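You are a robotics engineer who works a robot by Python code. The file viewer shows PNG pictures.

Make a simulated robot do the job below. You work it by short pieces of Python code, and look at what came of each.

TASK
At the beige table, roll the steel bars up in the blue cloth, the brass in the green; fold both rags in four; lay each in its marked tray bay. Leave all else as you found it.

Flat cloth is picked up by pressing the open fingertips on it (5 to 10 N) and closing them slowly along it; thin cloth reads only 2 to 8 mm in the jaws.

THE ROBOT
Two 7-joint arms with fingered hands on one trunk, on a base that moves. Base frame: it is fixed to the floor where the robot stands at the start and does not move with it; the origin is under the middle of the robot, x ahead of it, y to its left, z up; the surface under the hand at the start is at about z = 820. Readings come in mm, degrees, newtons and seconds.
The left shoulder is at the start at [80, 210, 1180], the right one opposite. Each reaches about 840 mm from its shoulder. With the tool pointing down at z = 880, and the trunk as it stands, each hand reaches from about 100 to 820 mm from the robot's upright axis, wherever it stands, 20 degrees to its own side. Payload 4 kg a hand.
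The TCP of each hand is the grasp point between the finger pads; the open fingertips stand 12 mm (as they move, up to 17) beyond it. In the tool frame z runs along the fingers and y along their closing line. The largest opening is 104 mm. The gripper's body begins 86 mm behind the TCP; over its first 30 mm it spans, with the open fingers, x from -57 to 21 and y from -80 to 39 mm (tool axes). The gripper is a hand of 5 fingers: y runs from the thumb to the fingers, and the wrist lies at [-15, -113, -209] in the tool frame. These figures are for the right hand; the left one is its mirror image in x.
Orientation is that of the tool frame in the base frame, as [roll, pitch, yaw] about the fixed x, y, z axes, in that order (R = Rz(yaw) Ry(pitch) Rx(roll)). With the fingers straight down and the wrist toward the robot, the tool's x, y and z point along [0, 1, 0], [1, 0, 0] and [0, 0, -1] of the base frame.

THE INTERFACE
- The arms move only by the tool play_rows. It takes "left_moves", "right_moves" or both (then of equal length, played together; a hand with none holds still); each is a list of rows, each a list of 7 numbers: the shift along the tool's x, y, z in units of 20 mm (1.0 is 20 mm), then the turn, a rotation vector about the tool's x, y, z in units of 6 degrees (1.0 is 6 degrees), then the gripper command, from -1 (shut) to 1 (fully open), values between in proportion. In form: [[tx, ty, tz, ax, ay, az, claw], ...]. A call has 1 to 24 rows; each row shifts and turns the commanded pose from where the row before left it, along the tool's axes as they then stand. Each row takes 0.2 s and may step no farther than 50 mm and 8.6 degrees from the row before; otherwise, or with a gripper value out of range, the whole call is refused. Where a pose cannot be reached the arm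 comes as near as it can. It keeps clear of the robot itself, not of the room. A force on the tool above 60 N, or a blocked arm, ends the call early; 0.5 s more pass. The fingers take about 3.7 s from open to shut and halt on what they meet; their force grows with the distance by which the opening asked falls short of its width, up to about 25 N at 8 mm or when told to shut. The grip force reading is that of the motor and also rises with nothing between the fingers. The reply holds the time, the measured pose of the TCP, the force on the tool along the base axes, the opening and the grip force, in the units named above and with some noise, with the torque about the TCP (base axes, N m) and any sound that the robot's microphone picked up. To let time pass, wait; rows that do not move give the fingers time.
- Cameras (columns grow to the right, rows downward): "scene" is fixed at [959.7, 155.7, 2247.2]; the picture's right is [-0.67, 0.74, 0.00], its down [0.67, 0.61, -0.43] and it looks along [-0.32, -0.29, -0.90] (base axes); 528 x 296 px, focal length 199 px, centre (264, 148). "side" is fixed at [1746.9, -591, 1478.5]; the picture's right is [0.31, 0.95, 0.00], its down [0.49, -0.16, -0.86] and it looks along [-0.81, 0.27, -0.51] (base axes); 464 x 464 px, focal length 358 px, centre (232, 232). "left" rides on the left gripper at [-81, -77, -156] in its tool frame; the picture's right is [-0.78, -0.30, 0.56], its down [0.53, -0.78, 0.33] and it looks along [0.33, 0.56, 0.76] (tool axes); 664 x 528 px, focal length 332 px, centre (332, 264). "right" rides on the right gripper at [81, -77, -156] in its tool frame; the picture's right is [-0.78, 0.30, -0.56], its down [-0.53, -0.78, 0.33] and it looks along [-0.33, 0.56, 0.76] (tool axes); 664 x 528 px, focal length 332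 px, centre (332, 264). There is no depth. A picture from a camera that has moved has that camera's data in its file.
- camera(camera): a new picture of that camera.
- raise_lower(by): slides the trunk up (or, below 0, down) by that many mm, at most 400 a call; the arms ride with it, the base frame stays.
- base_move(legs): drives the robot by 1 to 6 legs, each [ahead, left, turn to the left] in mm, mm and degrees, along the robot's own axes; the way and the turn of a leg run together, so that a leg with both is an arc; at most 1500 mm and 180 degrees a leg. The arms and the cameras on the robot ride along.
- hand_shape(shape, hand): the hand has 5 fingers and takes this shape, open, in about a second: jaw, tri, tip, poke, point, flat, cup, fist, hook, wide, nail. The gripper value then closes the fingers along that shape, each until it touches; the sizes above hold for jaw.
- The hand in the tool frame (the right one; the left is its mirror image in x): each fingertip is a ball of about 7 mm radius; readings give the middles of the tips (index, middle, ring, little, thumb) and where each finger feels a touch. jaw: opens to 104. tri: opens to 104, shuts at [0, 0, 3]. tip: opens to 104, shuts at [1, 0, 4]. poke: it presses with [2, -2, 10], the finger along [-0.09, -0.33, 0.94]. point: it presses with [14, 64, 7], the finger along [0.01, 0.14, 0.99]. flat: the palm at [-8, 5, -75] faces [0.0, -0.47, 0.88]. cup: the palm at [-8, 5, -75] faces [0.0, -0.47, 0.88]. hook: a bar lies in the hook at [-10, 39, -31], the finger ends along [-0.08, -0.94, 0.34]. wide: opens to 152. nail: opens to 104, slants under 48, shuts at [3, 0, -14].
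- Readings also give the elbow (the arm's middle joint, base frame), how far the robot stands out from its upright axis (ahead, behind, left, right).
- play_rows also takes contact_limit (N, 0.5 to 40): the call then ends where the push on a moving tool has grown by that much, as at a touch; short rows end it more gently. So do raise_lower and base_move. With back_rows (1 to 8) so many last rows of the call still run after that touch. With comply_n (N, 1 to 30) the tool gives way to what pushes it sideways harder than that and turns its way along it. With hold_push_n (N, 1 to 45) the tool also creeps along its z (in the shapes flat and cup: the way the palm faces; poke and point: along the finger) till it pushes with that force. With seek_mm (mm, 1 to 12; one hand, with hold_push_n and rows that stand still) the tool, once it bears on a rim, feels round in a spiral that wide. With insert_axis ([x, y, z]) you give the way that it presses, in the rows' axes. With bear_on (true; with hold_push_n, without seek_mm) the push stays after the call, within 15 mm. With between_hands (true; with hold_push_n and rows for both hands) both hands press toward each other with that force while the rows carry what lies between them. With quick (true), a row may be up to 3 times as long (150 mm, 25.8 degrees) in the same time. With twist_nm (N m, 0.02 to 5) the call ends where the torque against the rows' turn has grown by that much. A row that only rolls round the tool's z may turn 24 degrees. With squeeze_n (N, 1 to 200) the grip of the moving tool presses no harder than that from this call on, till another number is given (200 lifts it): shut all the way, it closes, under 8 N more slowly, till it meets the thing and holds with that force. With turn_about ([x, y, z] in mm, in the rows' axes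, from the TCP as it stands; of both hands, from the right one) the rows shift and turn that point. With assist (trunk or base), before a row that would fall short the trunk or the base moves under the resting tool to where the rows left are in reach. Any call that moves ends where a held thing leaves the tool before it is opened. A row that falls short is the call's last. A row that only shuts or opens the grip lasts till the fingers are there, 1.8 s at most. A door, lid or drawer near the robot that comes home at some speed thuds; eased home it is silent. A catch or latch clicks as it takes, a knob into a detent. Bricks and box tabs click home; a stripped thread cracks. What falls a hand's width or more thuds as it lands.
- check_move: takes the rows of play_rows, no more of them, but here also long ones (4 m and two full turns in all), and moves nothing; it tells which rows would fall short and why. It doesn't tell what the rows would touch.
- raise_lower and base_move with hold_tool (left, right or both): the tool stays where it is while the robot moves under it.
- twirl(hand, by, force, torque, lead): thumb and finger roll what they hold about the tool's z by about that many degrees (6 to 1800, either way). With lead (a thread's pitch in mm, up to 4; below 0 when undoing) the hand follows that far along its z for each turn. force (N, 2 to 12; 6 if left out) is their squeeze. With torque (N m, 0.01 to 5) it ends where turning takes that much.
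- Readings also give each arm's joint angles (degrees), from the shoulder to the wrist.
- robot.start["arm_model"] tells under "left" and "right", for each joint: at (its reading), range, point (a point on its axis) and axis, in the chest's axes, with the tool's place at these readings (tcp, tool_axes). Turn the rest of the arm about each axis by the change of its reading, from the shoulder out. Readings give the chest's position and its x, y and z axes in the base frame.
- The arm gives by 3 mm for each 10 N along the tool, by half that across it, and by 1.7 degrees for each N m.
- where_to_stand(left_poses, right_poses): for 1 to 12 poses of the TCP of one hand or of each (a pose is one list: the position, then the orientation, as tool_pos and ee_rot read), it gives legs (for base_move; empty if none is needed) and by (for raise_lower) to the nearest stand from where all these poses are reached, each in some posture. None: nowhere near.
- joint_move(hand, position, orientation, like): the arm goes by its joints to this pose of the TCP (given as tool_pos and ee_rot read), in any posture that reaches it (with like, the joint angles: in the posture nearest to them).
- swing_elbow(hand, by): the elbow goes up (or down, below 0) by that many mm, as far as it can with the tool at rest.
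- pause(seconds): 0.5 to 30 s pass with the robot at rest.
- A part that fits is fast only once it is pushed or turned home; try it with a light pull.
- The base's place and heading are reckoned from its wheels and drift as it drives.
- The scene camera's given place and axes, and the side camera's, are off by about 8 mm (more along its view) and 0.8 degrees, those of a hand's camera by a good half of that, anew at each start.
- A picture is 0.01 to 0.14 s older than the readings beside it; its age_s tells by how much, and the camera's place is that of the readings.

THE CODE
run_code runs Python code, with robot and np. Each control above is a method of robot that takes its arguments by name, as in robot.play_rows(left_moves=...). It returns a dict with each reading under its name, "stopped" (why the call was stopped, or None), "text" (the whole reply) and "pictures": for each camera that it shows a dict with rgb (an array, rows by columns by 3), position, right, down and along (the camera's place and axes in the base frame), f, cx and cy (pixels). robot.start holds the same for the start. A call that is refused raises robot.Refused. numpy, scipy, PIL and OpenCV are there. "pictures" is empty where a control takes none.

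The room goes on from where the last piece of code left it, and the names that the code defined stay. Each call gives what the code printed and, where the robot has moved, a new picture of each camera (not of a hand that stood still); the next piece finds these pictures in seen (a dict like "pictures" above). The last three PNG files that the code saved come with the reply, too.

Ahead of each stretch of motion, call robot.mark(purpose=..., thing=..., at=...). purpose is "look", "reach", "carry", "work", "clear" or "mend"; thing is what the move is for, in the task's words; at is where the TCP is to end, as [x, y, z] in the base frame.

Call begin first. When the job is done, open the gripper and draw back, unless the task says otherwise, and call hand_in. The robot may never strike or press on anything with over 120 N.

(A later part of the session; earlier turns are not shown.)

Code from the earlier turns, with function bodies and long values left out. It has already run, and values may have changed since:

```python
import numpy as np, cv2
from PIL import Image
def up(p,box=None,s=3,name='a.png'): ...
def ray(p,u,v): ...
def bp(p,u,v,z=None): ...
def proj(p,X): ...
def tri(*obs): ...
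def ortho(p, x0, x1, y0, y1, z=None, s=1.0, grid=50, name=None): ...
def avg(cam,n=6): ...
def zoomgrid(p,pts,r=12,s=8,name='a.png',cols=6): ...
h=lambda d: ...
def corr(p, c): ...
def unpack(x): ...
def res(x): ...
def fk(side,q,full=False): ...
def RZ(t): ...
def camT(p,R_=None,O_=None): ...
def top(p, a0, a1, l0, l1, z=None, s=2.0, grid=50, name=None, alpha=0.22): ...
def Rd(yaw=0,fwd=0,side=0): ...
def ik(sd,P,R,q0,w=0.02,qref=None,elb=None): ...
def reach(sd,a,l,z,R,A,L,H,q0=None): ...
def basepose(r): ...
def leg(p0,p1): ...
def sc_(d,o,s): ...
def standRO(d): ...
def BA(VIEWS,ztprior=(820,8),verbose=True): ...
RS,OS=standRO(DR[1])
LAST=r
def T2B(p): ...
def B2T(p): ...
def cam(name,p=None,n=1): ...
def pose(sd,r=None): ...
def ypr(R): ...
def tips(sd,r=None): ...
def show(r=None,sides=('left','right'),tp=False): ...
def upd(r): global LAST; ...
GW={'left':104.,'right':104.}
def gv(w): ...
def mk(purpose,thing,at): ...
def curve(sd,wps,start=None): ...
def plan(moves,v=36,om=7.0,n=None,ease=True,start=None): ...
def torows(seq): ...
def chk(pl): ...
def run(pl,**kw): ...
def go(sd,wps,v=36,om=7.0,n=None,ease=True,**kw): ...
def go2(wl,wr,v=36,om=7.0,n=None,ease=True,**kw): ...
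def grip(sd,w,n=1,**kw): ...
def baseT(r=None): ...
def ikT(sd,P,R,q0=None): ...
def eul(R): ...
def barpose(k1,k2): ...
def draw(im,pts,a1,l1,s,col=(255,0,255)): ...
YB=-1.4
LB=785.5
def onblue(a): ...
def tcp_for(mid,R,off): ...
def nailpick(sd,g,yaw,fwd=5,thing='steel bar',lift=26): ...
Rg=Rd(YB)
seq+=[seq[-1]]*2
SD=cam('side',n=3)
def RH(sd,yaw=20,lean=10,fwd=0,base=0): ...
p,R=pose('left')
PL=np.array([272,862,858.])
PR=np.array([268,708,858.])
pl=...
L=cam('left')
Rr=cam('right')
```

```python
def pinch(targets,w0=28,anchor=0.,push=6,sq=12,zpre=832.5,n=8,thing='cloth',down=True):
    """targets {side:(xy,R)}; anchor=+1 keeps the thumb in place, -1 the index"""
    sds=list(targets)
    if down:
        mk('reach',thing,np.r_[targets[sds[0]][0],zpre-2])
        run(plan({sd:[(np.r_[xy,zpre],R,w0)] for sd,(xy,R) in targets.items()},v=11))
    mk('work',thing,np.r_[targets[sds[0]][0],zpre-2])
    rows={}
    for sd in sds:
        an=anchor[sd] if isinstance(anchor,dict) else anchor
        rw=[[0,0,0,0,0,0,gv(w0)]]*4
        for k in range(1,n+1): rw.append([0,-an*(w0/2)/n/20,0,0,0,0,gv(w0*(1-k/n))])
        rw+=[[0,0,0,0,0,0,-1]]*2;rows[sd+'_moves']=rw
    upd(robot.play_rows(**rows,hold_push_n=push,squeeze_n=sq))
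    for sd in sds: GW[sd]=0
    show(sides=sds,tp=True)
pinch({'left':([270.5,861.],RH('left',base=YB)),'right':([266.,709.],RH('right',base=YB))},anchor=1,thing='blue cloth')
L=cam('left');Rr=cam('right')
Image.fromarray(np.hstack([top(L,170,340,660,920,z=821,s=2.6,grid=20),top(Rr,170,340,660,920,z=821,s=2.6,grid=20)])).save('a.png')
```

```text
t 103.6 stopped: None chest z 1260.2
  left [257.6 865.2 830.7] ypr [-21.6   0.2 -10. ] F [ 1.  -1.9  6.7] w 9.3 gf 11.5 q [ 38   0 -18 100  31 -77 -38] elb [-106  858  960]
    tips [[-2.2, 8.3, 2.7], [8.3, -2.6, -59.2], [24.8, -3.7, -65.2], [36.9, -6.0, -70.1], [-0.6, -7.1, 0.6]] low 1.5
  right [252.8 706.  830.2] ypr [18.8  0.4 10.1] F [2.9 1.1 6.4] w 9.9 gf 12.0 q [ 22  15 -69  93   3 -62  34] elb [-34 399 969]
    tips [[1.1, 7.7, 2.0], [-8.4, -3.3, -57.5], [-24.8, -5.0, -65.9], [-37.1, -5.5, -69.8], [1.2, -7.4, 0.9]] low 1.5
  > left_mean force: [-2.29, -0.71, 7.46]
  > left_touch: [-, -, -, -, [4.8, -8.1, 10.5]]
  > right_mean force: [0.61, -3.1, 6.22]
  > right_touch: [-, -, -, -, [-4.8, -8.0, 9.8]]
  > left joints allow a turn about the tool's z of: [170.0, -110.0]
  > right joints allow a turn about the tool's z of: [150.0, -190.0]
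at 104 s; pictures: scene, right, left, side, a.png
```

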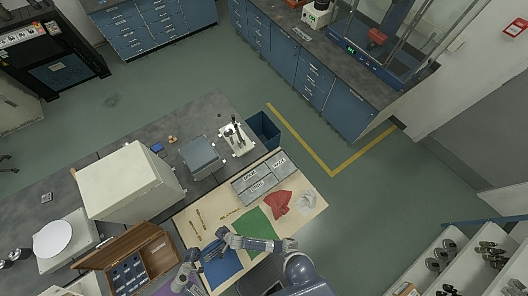

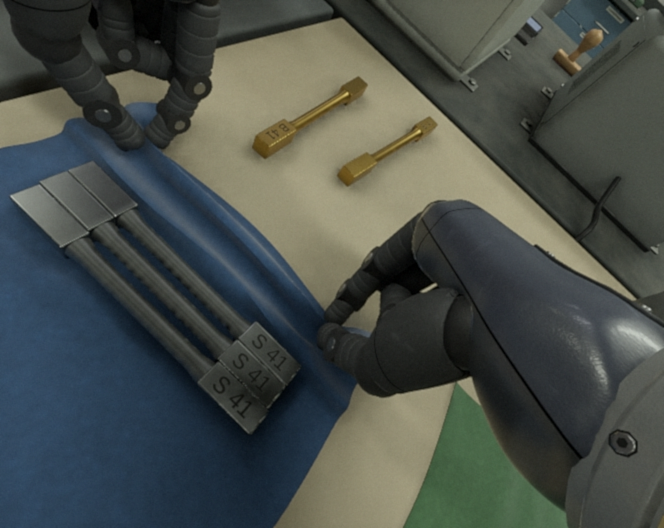

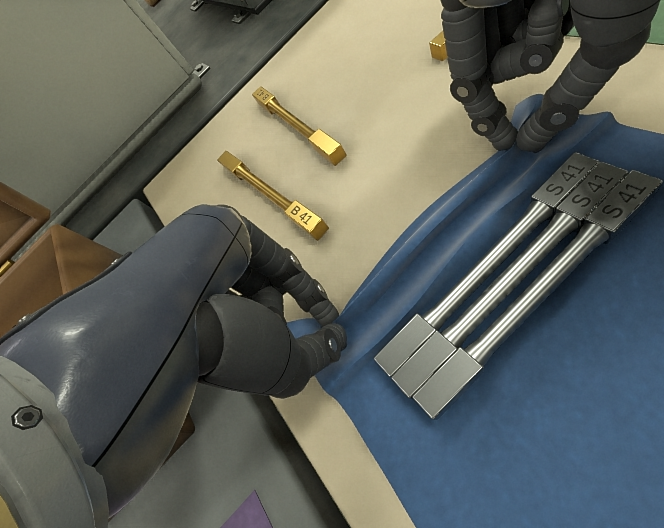

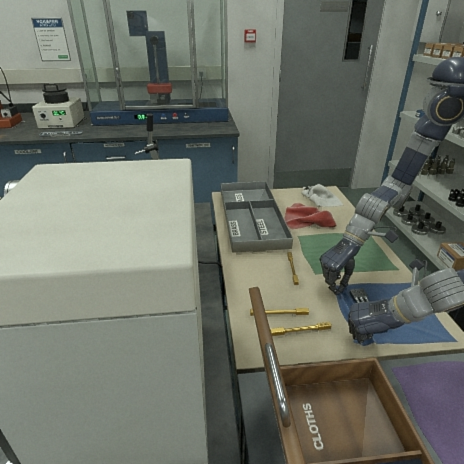

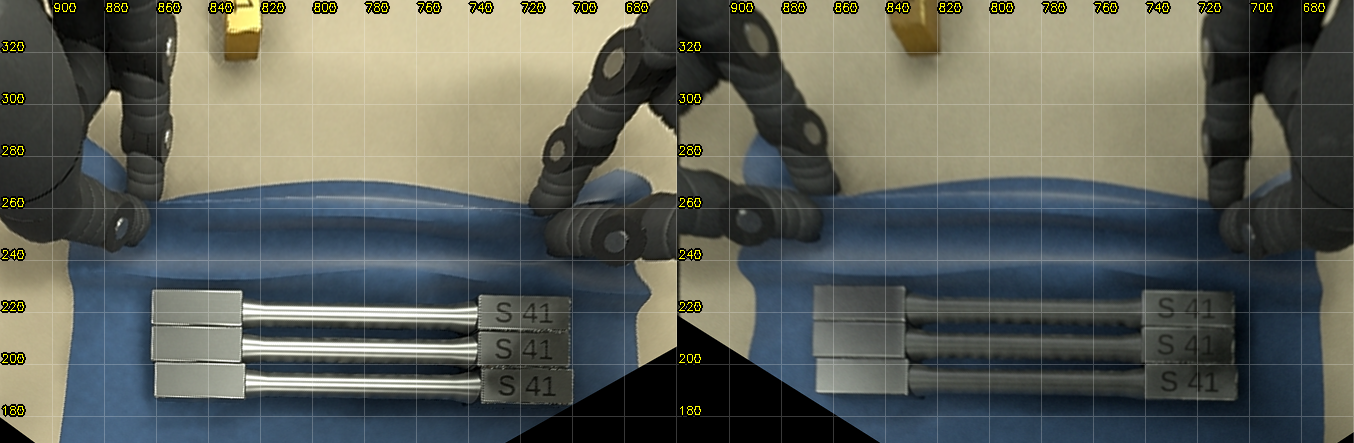

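```python
L=cam('left',n=3);Rr=cam('right',n=3)
def crop(p,box,s,gam=0.7):
    im=p['rgb'][box[1]:box[3],box[0]:box[2]];im=(255*(im/255.)**gam).astype(np.uint8)
    return cv2.resize(im,None,fx=s,fy=s,interpolation=cv2.INTER_CUBIC)
Image.fromarray(np.vstack([np.hstack([crop(L,(450,70,630,190),3.5),crop(Rr,(40,70,220,190),3.5)]),np.hstack([crop(L,(260,280,440,400),3.5),crop(Rr,(230,280,410,400),3.5)])])).save('a.png')
```

```text
at 104 s; pictures: a.png
```

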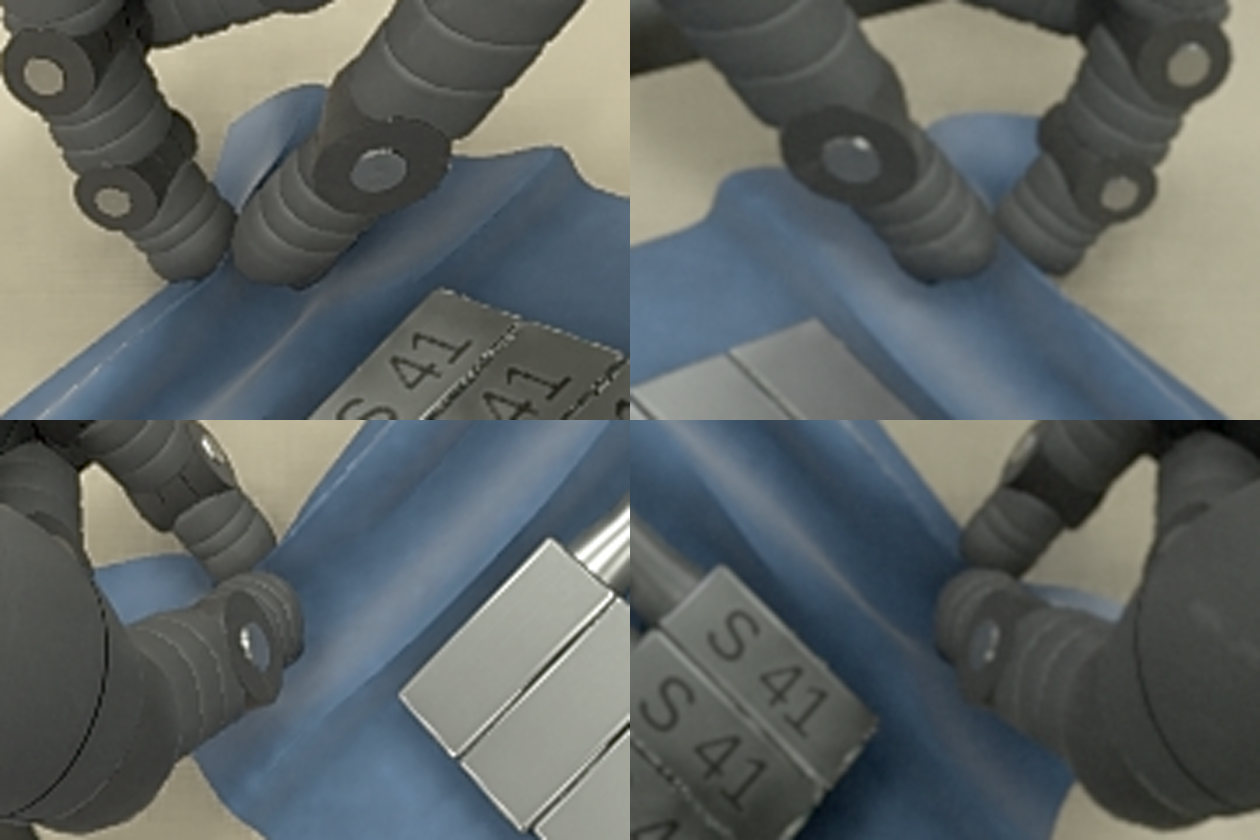

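```python
mk('work','blue cloth',[185,710,850])
pl_,Rl=pose('left');pr_,Rr_=pose('right')
go2([(pl_+[-2,-1,14],None,0),(pl_+[-13,-3,34],None)],[(pr_+[-2,1,14],None,0),(pr_+[-12,3,34],None)],v=9);show(tp=True)
def views(name='a.png',gam=0.75,s=1.0,extra=None):
    L=cam('left');Rr=cam('right');return L,Rr
SD=cam('side',n=3);up(SD,(300,250,464,360),5,'b.png')
```

```text
t 105.4 stopped: None chest z 1260.2
  left [244.3 862.9 862.8] ypr [-21.5   0.1 -10. ] F [ 0.6 -1.9  0.3] w 9.0 gf 11.7 q [ 38   0 -17 107  30 -83 -35] elb [-109  855  960]
    tips [[-1.4, 7.1, 3.0], [8.3, -2.6, -59.2], [24.8, -3.7, -65.2], [36.9, -6.0, -70.1], [-0.6, -7.1, 0.6]] low 33.1
  right [240.4 709.  860.9] ypr [18.8 -0.  10. ] F [ 1.6  0.8 -0.4] w 9.0 gf 5.2 q [ 20  16 -68  99   3 -68  36] elb [-29 400 970]
    tips [[2.0, 7.0, 3.2], [-8.4, -3.3, -57.5], [-25.4, -5.6, -64.7], [-37.1, -5.5, -69.8], [1.2, -7.9, 1.0]] low 31.1
  > left joints allow a turn about the tool's z of: [180.0, -100.0]
  > right joints allow a turn about the tool's z of: [80.0, -200.0]
at 105 s; pictures: scene, right, left, side, b.png
```

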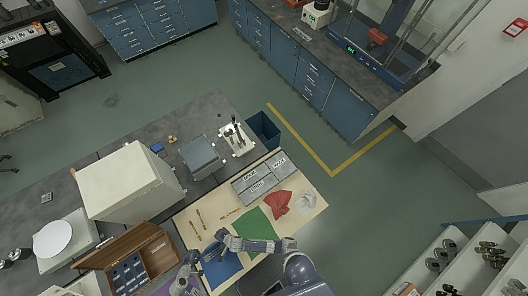

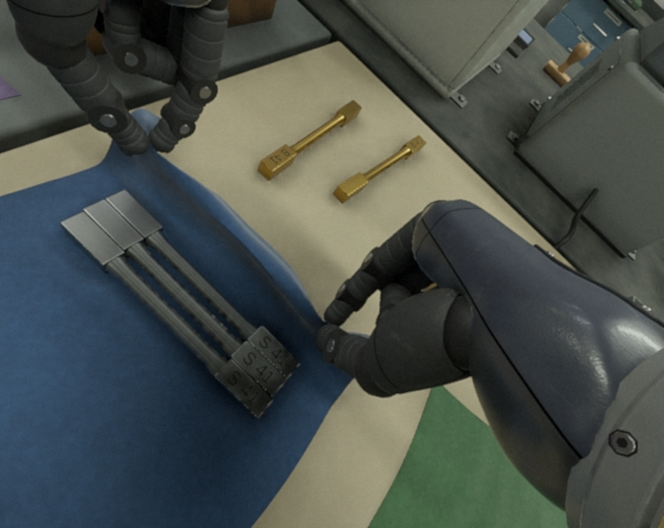

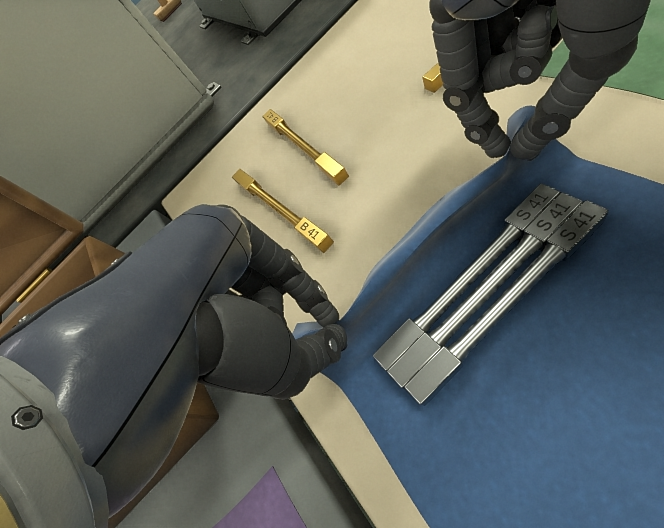

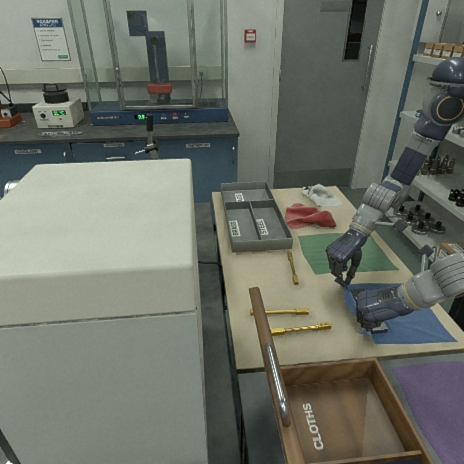

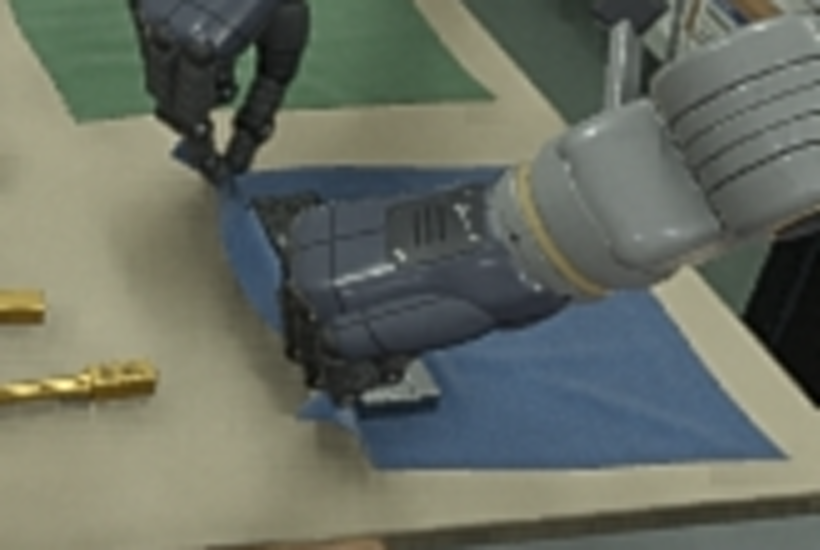

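```python
go2([([224,863,871],None,0),([200,863,864]),([184,863,847])],[([221,709,870],None,0),([197,709,863]),([181,709,846])],v=11);show(tp=True)
def both(a0,a1,l0,l1,z=821,s=2.6,name='a.png',gam=0.8,grid=20):
    global L,Rr
    L=cam('left');Rr=cam('right');im=np.hstack([top(L,a0,a1,l0,l1,z=z,s=s,grid=grid),top(Rr,a0,a1,l0,l1,z=z,s=s,grid=grid)])
    Image.fromarray((255*(im/255.)**gam).astype(np.uint8)).save(name)
both(110,280,660,920,z=836)
SD=cam('side',n=3);up(SD,(300,250,464,360),5,'b.png')
```

```text
Traceback (most recent call last):
  File "code47", line 2, in <module>
    go2([([224,863,871],None,0),([200,863,864]),([184,863,847])],[([221,709,870],None,0),([197,709,863]),([181,709,846])],v=11);show(tp=True)
    ~~~^^^^^^^^^^^^^^^^^^^^^^^^^^^^^^^^^^^^^^^^^^^^^^^^^^^^^^^^^^^^^^^^^^^^^^^^^^^^^^^^^^^^^^^^^^^^^^^^^^^^^^^^^^^^^^^^^^^^^^^^
  File "code17", line 89, in go2
    def go2(wl,wr,v=36,om=7.0,n=None,ease=True,**kw): return run(plan({'left':wl,'right':wr},v,om,n,ease),**kw)
                                                                 ~~~~^^^^^^^^^^^^^^^^^^^^^^^^^^^^^^^^^^^^
  File "code17", line 51, in plan
    cs={sd:curve(sd,w,None if start is None else start[sd]) for sd,w in moves.items()}
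           ~~~~~^^^^^^^^^^^^^^^^^^^^^^^^^^^^^^^^^^^^^^^^^^^
  File "code17", line 48, in curve
    return np.array(Ps),Rs,np.array(Ws,float)
           ~~~~~~~~^^^^
ValueError: setting an array element with a sequence. The requested array has an inhomogeneous shape after 1 dimensions. The detected shape was (4,) + inhomogeneous part.
at 105 s; pictures: none, as the robot has not moved
```

```python
def curve(sd,wps,start=None):
    p0,R0=pose(sd) if start is None else start[:2];w0=GW[sd] if start is None else start[2]
    Ps=[p0];Rs=[R0];Ws=[w0]
    for w in wps:
        if not isinstance(w,tuple): w=(w,)
        w=tuple(w)+(None,)*(3-len(w))
        Ps.append(np.array(w[0],float));Rs.append(Rs[-1] if w[1] is None else w[1]);Ws.append(Ws[-1] if w[2] is None else w[2])
    return np.array(Ps),Rs,np.array(Ws,float)
go2([([224,863,871],None,0),[200,863,864],[184,863,847]],[([221,709,870],None,0),[197,709,863],[181,709,846]],v=11);show(tp=True)
def both(a0,a1,l0,l1,z=821,s=2.6,name='a.png',gam=0.8,grid=20):
    global L,Rr
    L=cam('left');Rr=cam('right');im=np.hstack([top(L,a0,a1,l0,l1,z=z,s=s,grid=grid),top(Rr,a0,a1,l0,l1,z=z,s=s,grid=grid)])
    Image.fromarray((255*(im/255.)**gam).astype(np.uint8)).save(name)
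both(110,280,660,920,z=836)
SD=cam('side',n=3);up(SD,(300,250,464,360),5,'b.png')
```

```text
t 107.2 stopped: None chest z 1260.2
  left [183.8 863.  847.1] ypr [-21.6  -0.3  -9.9] F [-0.3 -1.7  0.7] w 9.0 gf 11.6 q [ 41 -13 -12 114  31 -83 -45] elb [-157  811  972]
    tips [[-1.4, 7.1, 3.0], [8.3, -2.6, -59.2], [24.8, -3.7, -65.2], [36.9, -6.0, -70.1], [-0.6, -7.1, 0.6]] low 17.3
  right [181. 709. 846.] ypr [18.8 -0.  10. ] F [0.5 0.3 1.4] w 9.0 gf 5.2 q [ 27  -6 -68 105 -10 -65  24] elb [-137  445  963]
    tips [[0.1, 7.4, 3.9], [-8.4, -3.3, -57.5], [-25.4, -5.6, -64.7], [-37.1, -5.5, -69.8], [1.2, -7.9, 1.0]] low 15.2
  > left joints allow a turn about the tool's z of: [200.0, -100.0]
  > right joints allow a turn about the tool's z of: [10.0, -230.0]
at 107 s; pictures: scene, right, left, side, a.png, b.png
```

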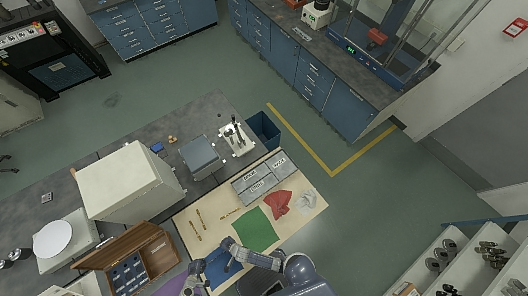

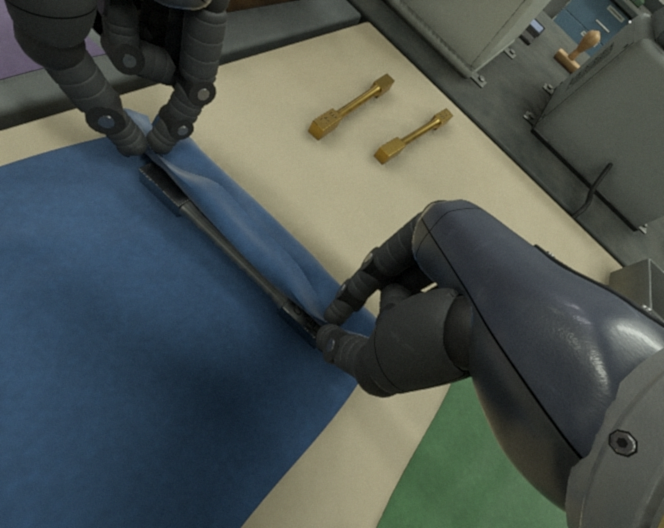

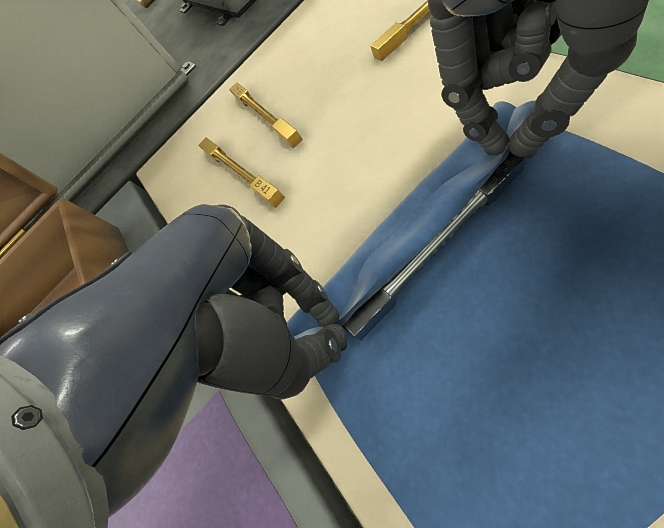

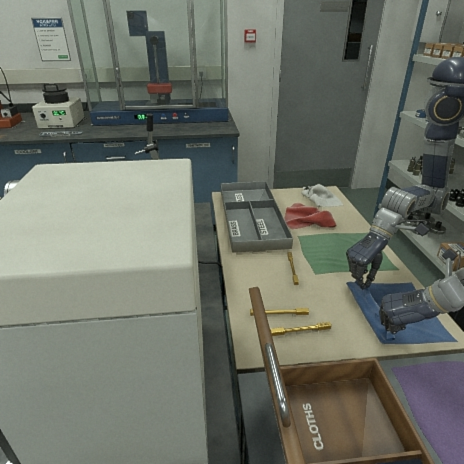

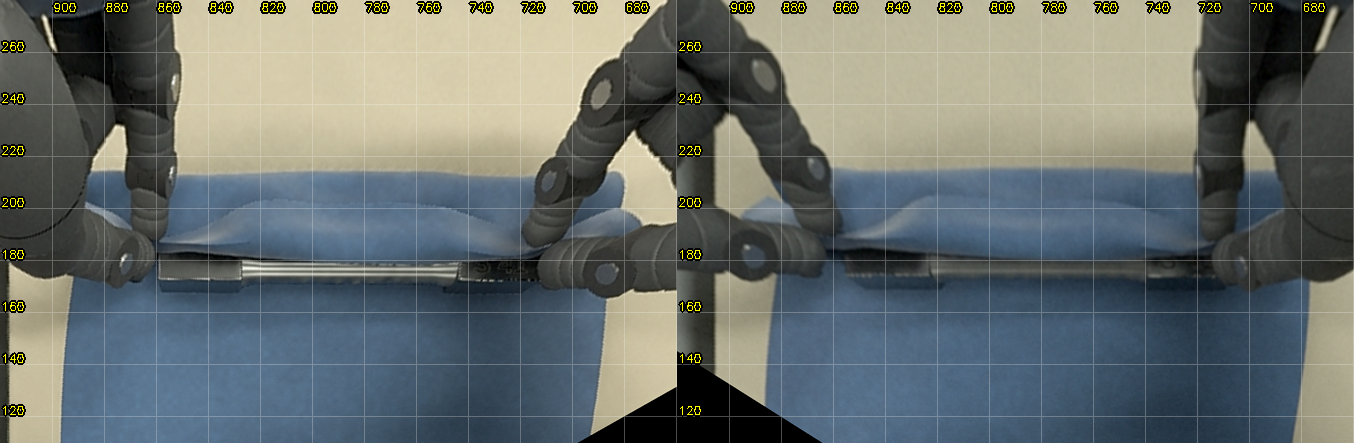

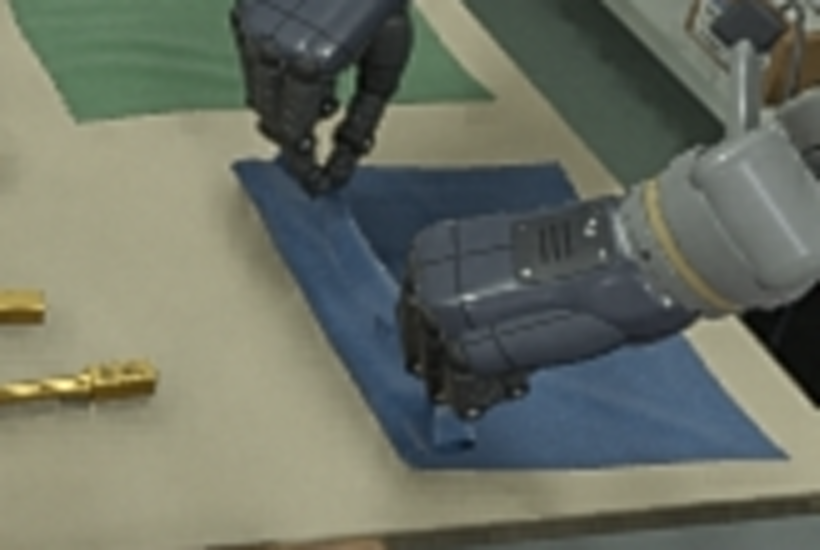

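```python
def release(sds,w=26,anchor=-1,n=5,dz=0):
    pl={}
    for sd in sds:
        an=anchor[sd] if isinstance(anchor,dict) else anchor
        p,R=pose(sd);pl[sd]=[(p,R,0)]+[(p+R[:,1]*an*(w-9)/2*k/n+[0,0,dz*k/n],R,w) for k in range(1,n+1)]
    return run(pl)
release(['left','right'],w=28,anchor=-1,dz=1);show(tp=True)
both(110,280,660,920,z=836)
```

```text
t 109.2 stopped: None chest z 1259.7
  left [176.  867.  847.5] ypr [-21.6  -0.3  -9.9] F [ 0.2 -0.1  0.8] w 27.5 gf 0.0 q [ 41 -14 -11 115  31 -84 -47] elb [-160  807  973]
    tips [[0.4, 20.7, 4.1], [9.0, -3.8, -47.9], [24.6, -6.7, -55.3], [35.0, -7.9, -62.1], [0.5, -22.2, 2.1]] low 16.3
  right [171.8 705.9 847. ] ypr [18.8  0.1 10. ] F [ 3.3 -1.3 -0.3] w 30.4 gf 0.0 q [ 28 -11 -66 107 -12 -64  19] elb [-161  460  967]
    tips [[-0.3, 20.5, 4.3], [-7.5, -4.4, -47.5], [-25.3, -6.7, -54.9], [-37.4, -9.0, -62.1], [1.0, -21.4, 2.0]] low 15.7
  > left joints allow a turn about the tool's z of: [60.0, -30.0]
  > right joints allow a turn about the tool's z of: [150.0, -230.0]
at 109 s; pictures: scene, right, left, side, a.png
```

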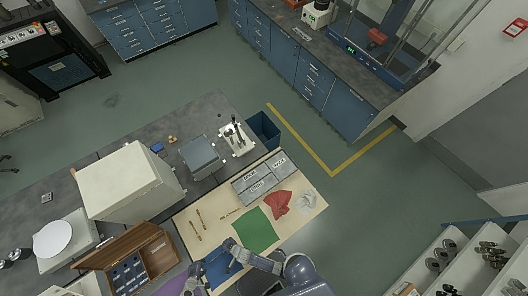

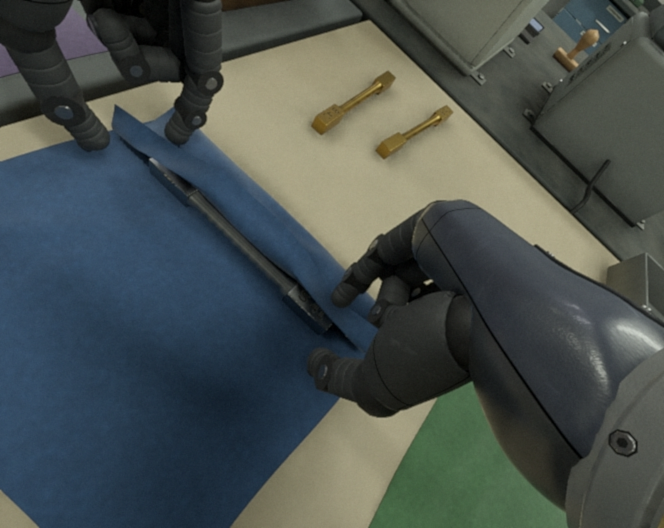

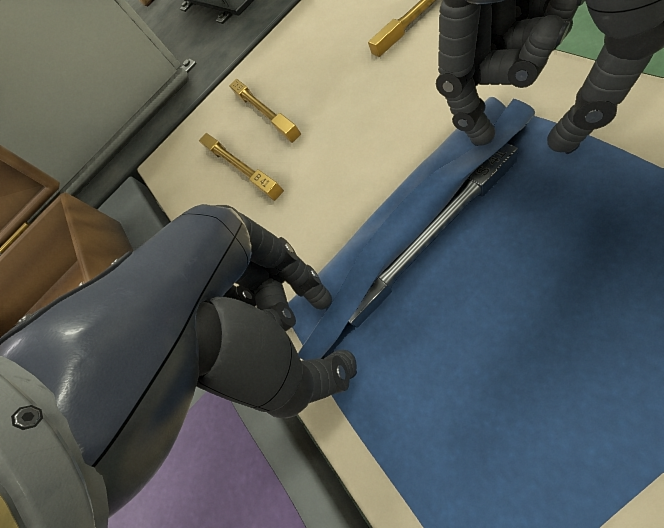

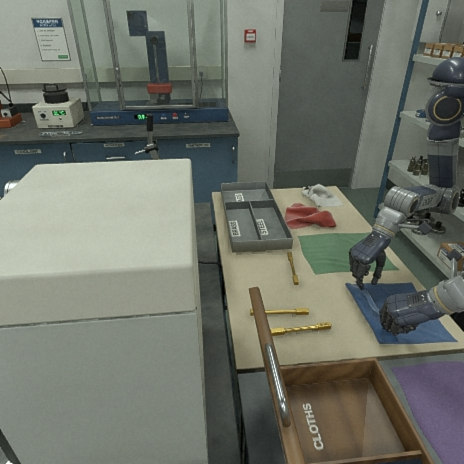

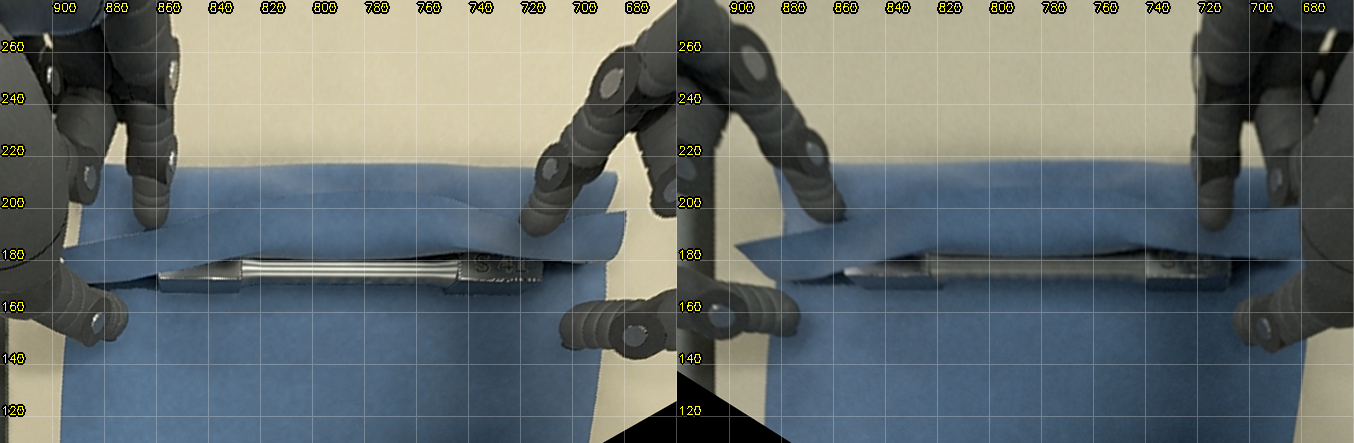

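```python
mk('work','blue cloth',[142,706,842])
pl_,Rl=pose('left');pr_,Rr_=pose('right')
go2([(pl_+[1,0,-2.2],None,28),pl_+[-18,0,-2.6],pl_+[-31,0,-6]],[(pr_+[1,0,-2.2],None,28),pr_+[-18,0,-2.6],pr_+[-30,0,-6]],v=5.5);show(tp=True)
both(110,280,660,920,z=836)
```

```text
t 111.3 stopped: None chest z 1259.8
  left [145.8 866.4 844.6] ypr [-21.4   0.2  -9.8] F [3.1 2.4 8.7] w 30.1 gf 0.0 q [ 42 -20  -7 118  33 -84 -53] elb [-182  785  985]
    tips [[0.4, 20.7, 4.1], [8.9, -3.7, -46.2], [24.6, -6.7, -55.3], [35.0, -7.9, -62.1], [0.5, -22.2, 2.1]] low 13.6
  right [143.2 704.8 845.2] ypr [18.7  0.8 10. ] F [ 3.8 -2.3 10. ] w 29.1 gf 0.0 q [ 23 -21 -59 110 -17 -60  15] elb [-207  475  983]
    tips [[-0.3, 20.5, 4.3], [-7.5, -4.4, -47.5], [-25.3, -6.7, -54.9], [-37.4, -9.0, -62.1], [1.0, -21.4, 2.0]] low 14.2
  > left_touch: [[-1.0, 22.3, 11.4], -, -, -, -]
  > left joints allow a turn about the tool's z of: [50.0, -10.0]
  > right joints allow a turn about the tool's z of: [20.0, -240.0]
at 111 s; pictures: scene, right, left, side, a.png
```

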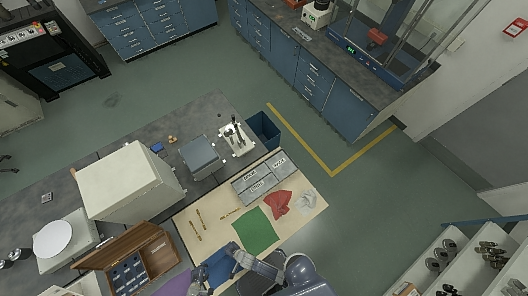

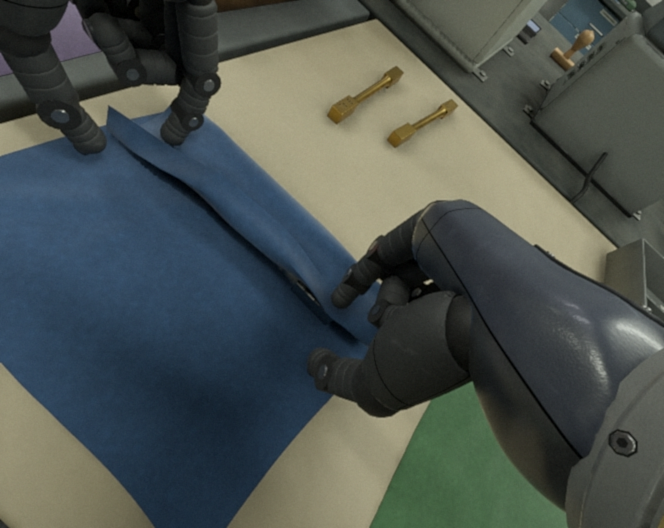

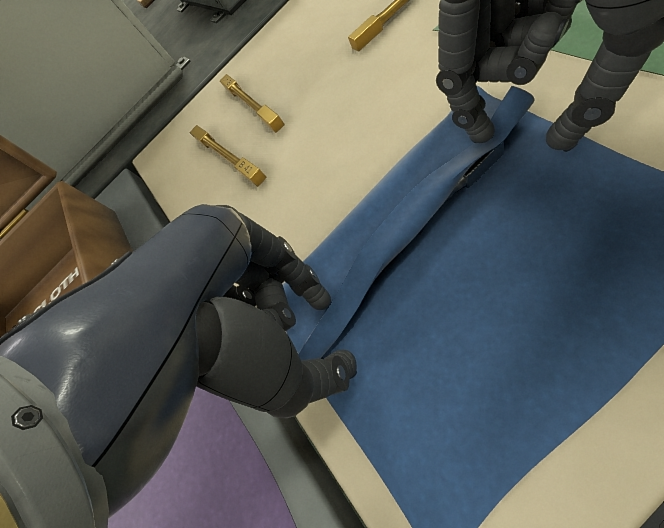

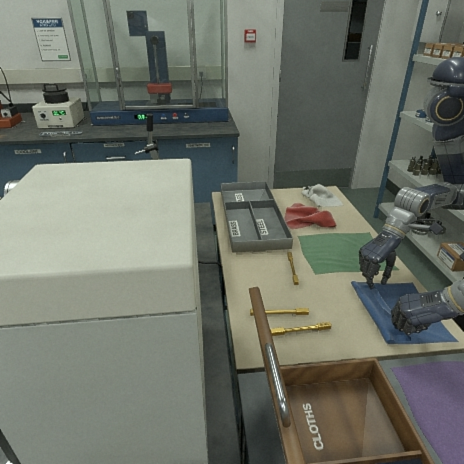

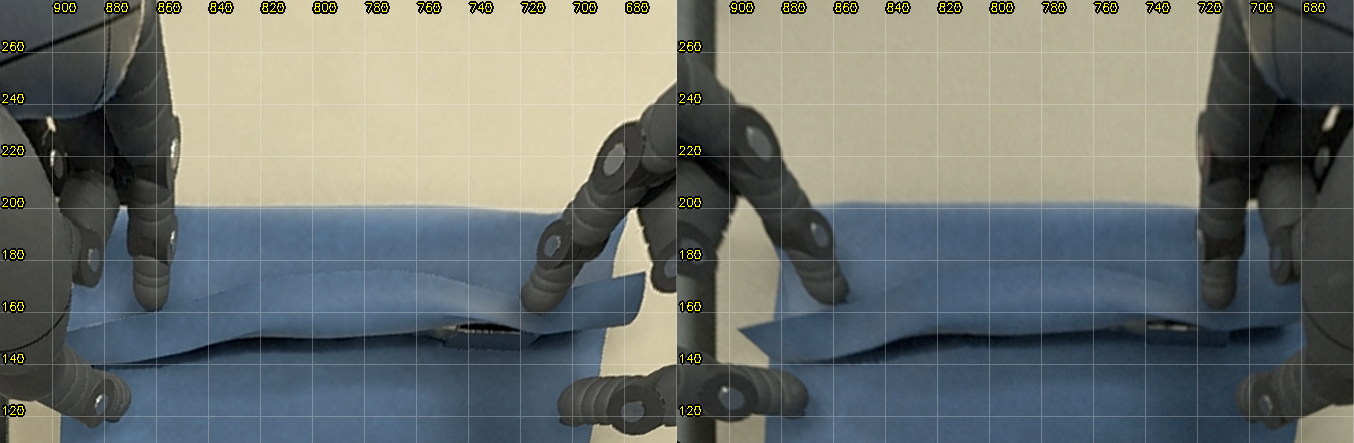

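```python
IDX={'left':np.array([0.4,20.7,4.1]),'right':np.array([-0.3,20.5,4.3])}
def byidx(sd,a,l,zb,R): return tcp_for([a,l,zb+7],R,IDX[sd])
Rl=RH('left',20,15,base=YB);Rq=RH('right',20,15,base=YB)
wl=[(byidx('left',168,852,842,Rl),RH('left',20,12,base=YB),28),(byidx('left',186,835,842,Rl),Rl),byidx('left',186,834,836.3,Rl),byidx('left',165,834,835.8,Rl),byidx('left',146,834,835.6,Rl),byidx('left',136,834,829,Rl)]
wr=[(byidx('right',168,718,842,Rq),RH('right',20,12,base=YB),28),(byidx('right',186,738,842,Rq),Rq),byidx('right',186,739,836.3,Rq),byidx('right',165,739,835.8,Rq),byidx('right',146,739,835.6,Rq),byidx('right',136,739,829,Rq)]
pl=plan({'left':wl[:5],'right':wr[:5]},v=6.5);chk(pl);
```

```text
check(15 rows): every row is in reach
left fingertips at the last pose, as now bent (base frame): [[1286.0, 10.0, 840.0], [1318.0, 18.0, 887.0], [1335.0, 11.0, 890.0], [1345.0, 5.0, 894.0], [1310.0, 45.0, 841.0]]
right fingertips at the last pose, as now bent (base frame): [[1195.0, 29.0, 838.0], [1171.0, 51.0, 886.0], [1152.0, 52.0, 890.0], [1139.0, 52.0, 893.0], [1191.0, 72.0, 841.0]]
at 111 s; pictures: scene, side
```

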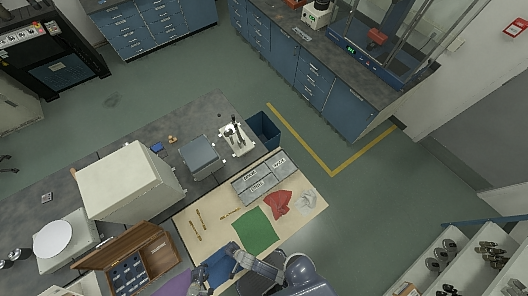

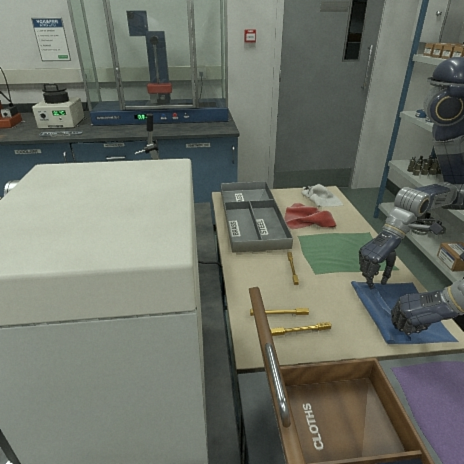

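```python
def cmdpose(sd):
    p,R=pose(sd);F=RS.T@np.array(LAST[sd+'_wrist_force'])
    if F[2]>4.5: p=p-[0,0,0.4*(F[2]-1)]
    return p,R
def curve(sd,wps,start=None):
    p0,R0=cmdpose(sd) if start is None else start[:2];w0=GW[sd] if start is None else start[2]
    Ps=[p0];Rs=[R0];Ws=[w0]
    for w in wps:
        if not isinstance(w,tuple): w=(w,)
        w=tuple(w)+(None,)*(3-len(w))
        Ps.append(np.array(w[0],float));Rs.append(Rs[-1] if w[1] is None else w[1]);Ws.append(Ws[-1] if w[2] is None else w[2])
    return np.array(Ps),Rs,np.array(Ws,float)
mk('work','blue cloth',wr[2])
go2([(pose('left')[0]+[0,0,6],None,28)]+wl[1:3],[(pose('right')[0]+[0,0,6],None,28)]+wr[1:3],v=9);show(tp=True)
both(110,240,660,920,z=836)
```

```text
t 113.0 stopped: None chest z 1259.7
  left [166.2 841.7 847.2] ypr [-21.5  -0.1 -15.1] F [-0.5 -2.   1.7] w 29.4 gf 0.0 q [ 40 -16 -11 115  34 -85 -44] elb [-169  802  977]
    tips [[-0.4, 20.8, 4.4], [8.9, -3.7, -46.2], [24.6, -6.7, -55.3], [35.0, -7.9, -62.1], [0.5, -22.2, 2.1]] low 16.0
  right [165.9 732.1 846.8] ypr [18.7 -0.8 14.9] F [1.5 0.9 2.4] w 29.1 gf 0.1 q [ 31  -8 -72 105  -9 -64  25] elb [-145  453  964]
    tips [[-0.3, 20.5, 4.3], [-7.5, -4.4, -47.5], [-25.3, -6.7, -54.9], [-37.4, -9.0, -62.1], [1.0, -21.4, 2.0]] low 15.3
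  > left joints allow a turn about the tool's z of: [60.0, -30.0]
  > right joints allow a turn about the tool's z of: [150.0, -220.0]
at 113 s; pictures: scene, right, left, side, a.png
```

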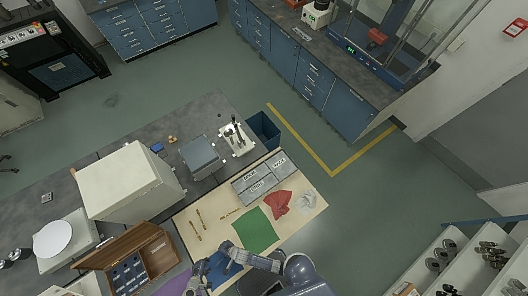

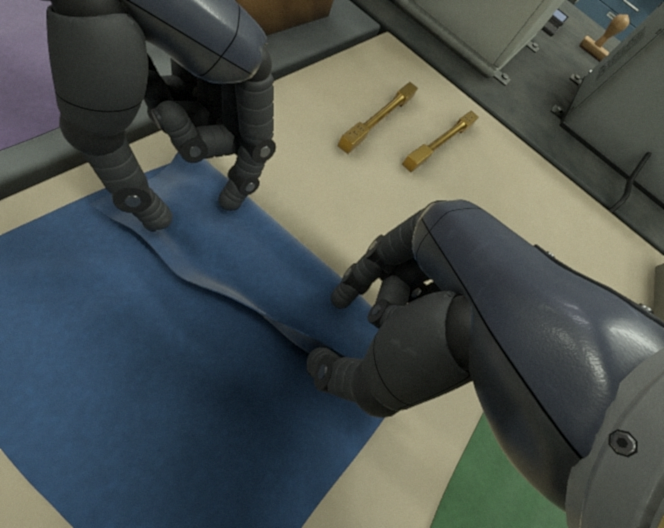

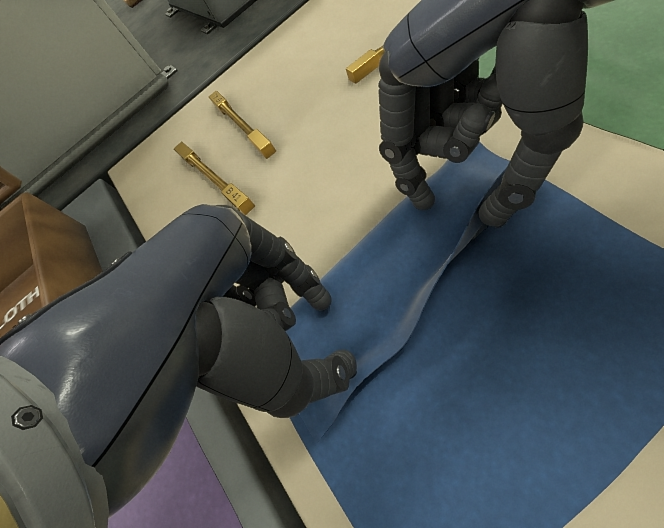

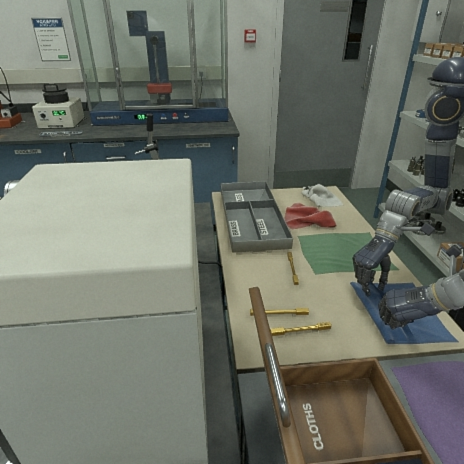

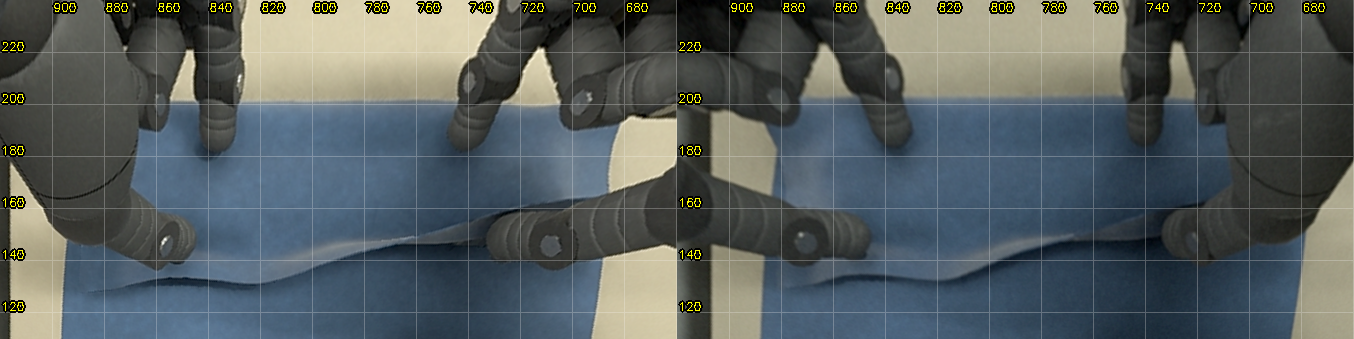

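```python
Rl=RH('left',20,10,base=YB);Rq=RH('right',20,10,base=YB)
PL=np.array([54,860,856.]);PR=np.array([49,718,856.])
pl=plan({'left':[(pose('left')[0]+[-25,0,4],None,28),(PL+[35,0,6],Rl),PL],'right':[(pose('right')[0]+[-25,0,4],None,28),(PR+[35,0,6],Rq),PR]},v=22);chk(pl)
for H in(0,120,200):
  for sd,P,R in(('left',PL,Rl),('right',PR,Rq)):
    q,e,el=ikT(sd,P-[0,0,25+H],R,LAST[sd+'_joint angles']);print(H,sd,q.round(),round(e,1),(el+[0,0,H]).round())
```

```text
check(7 rows): every row is in reach
left fingertips at the last pose, as now bent (base frame): [[1320.0, 77.0, 852.0], [1348.0, 87.0, 901.0], [1364.0, 80.0, 906.0], [1375.0, 74.0, 911.0], [1344.0, 112.0, 853.0]]
right fingertips at the last pose, as now bent (base frame): [[1197.0, 107.0, 852.0], [1177.0, 130.0, 900.0], [1158.0, 131.0, 906.0], [1145.0, 132.0, 910.0], [1192.0, 150.0, 854.0]]
0 left [ 42. -38.   7. 124.  42. -81. -69.] 0.0 [-239.  730. 1036.]
0 right [  7. -36. -51. 113. -33. -50.  25.] 0.0 [-284.  455. 1026.]
120 left [ 42. -33.   6.  99.  45. -66. -83.] 0.0 [-226.  744. 1140.]
120 right [ 13. -34. -44.  90. -31. -28.  25.] 0.0 [-274.  475. 1140.]
200 left [ 44. -26.   5.  79.  49. -58. -94.] 0.0 [-199.  761. 1200.]
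200 right [ 26. -31. -46.  70. -33. -13.  22.] 0.0 [-251.  508. 1210.]
at 113 s; pictures: scene, side
```

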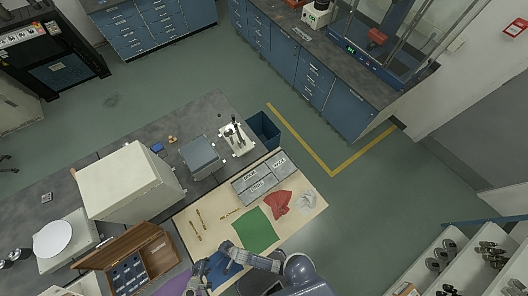

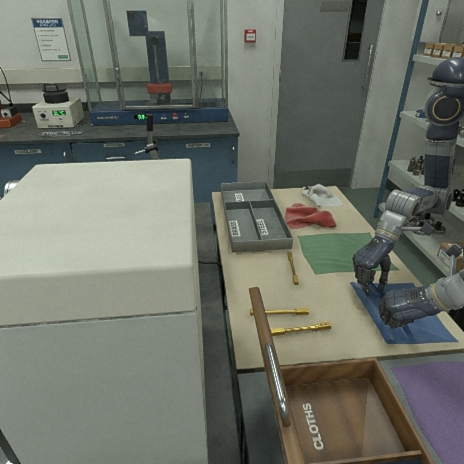

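```python
mk('reach','blue cloth',PR)
run(pl);show(tp=False)
both(0,240,660,920,z=821)
SD=cam('side',n=3);up(SD,(300,250,464,360),5,'b.png')
```

```text
t 116.0 stopped: None chest z 1259.2
  left [ 53.4 860.5 856.9] ypr [-21.3  -0.  -10. ] F [ 0.6 -1.8  1.8] w 29.4 gf 0.1 q [ 15 -43  20 129  49 -73 -54] elb [-297  804 1051]
  right [ 48.8 717.8 855.3] ypr [18.7  0.1 10.5] F [ 1.7 -0.2  1.9] w 29.1 gf 0.0 q [ 10 -39 -54 117 -33 -53  22] elb [-291  464 1033]
  > left joints allow a turn about the tool's z of: [160.0, 0.0]
  > right joints allow a turn about the tool's z of: [10.0, -300.0]
at 116 s; pictures: scene, right, left, side, a.png, b.png
```

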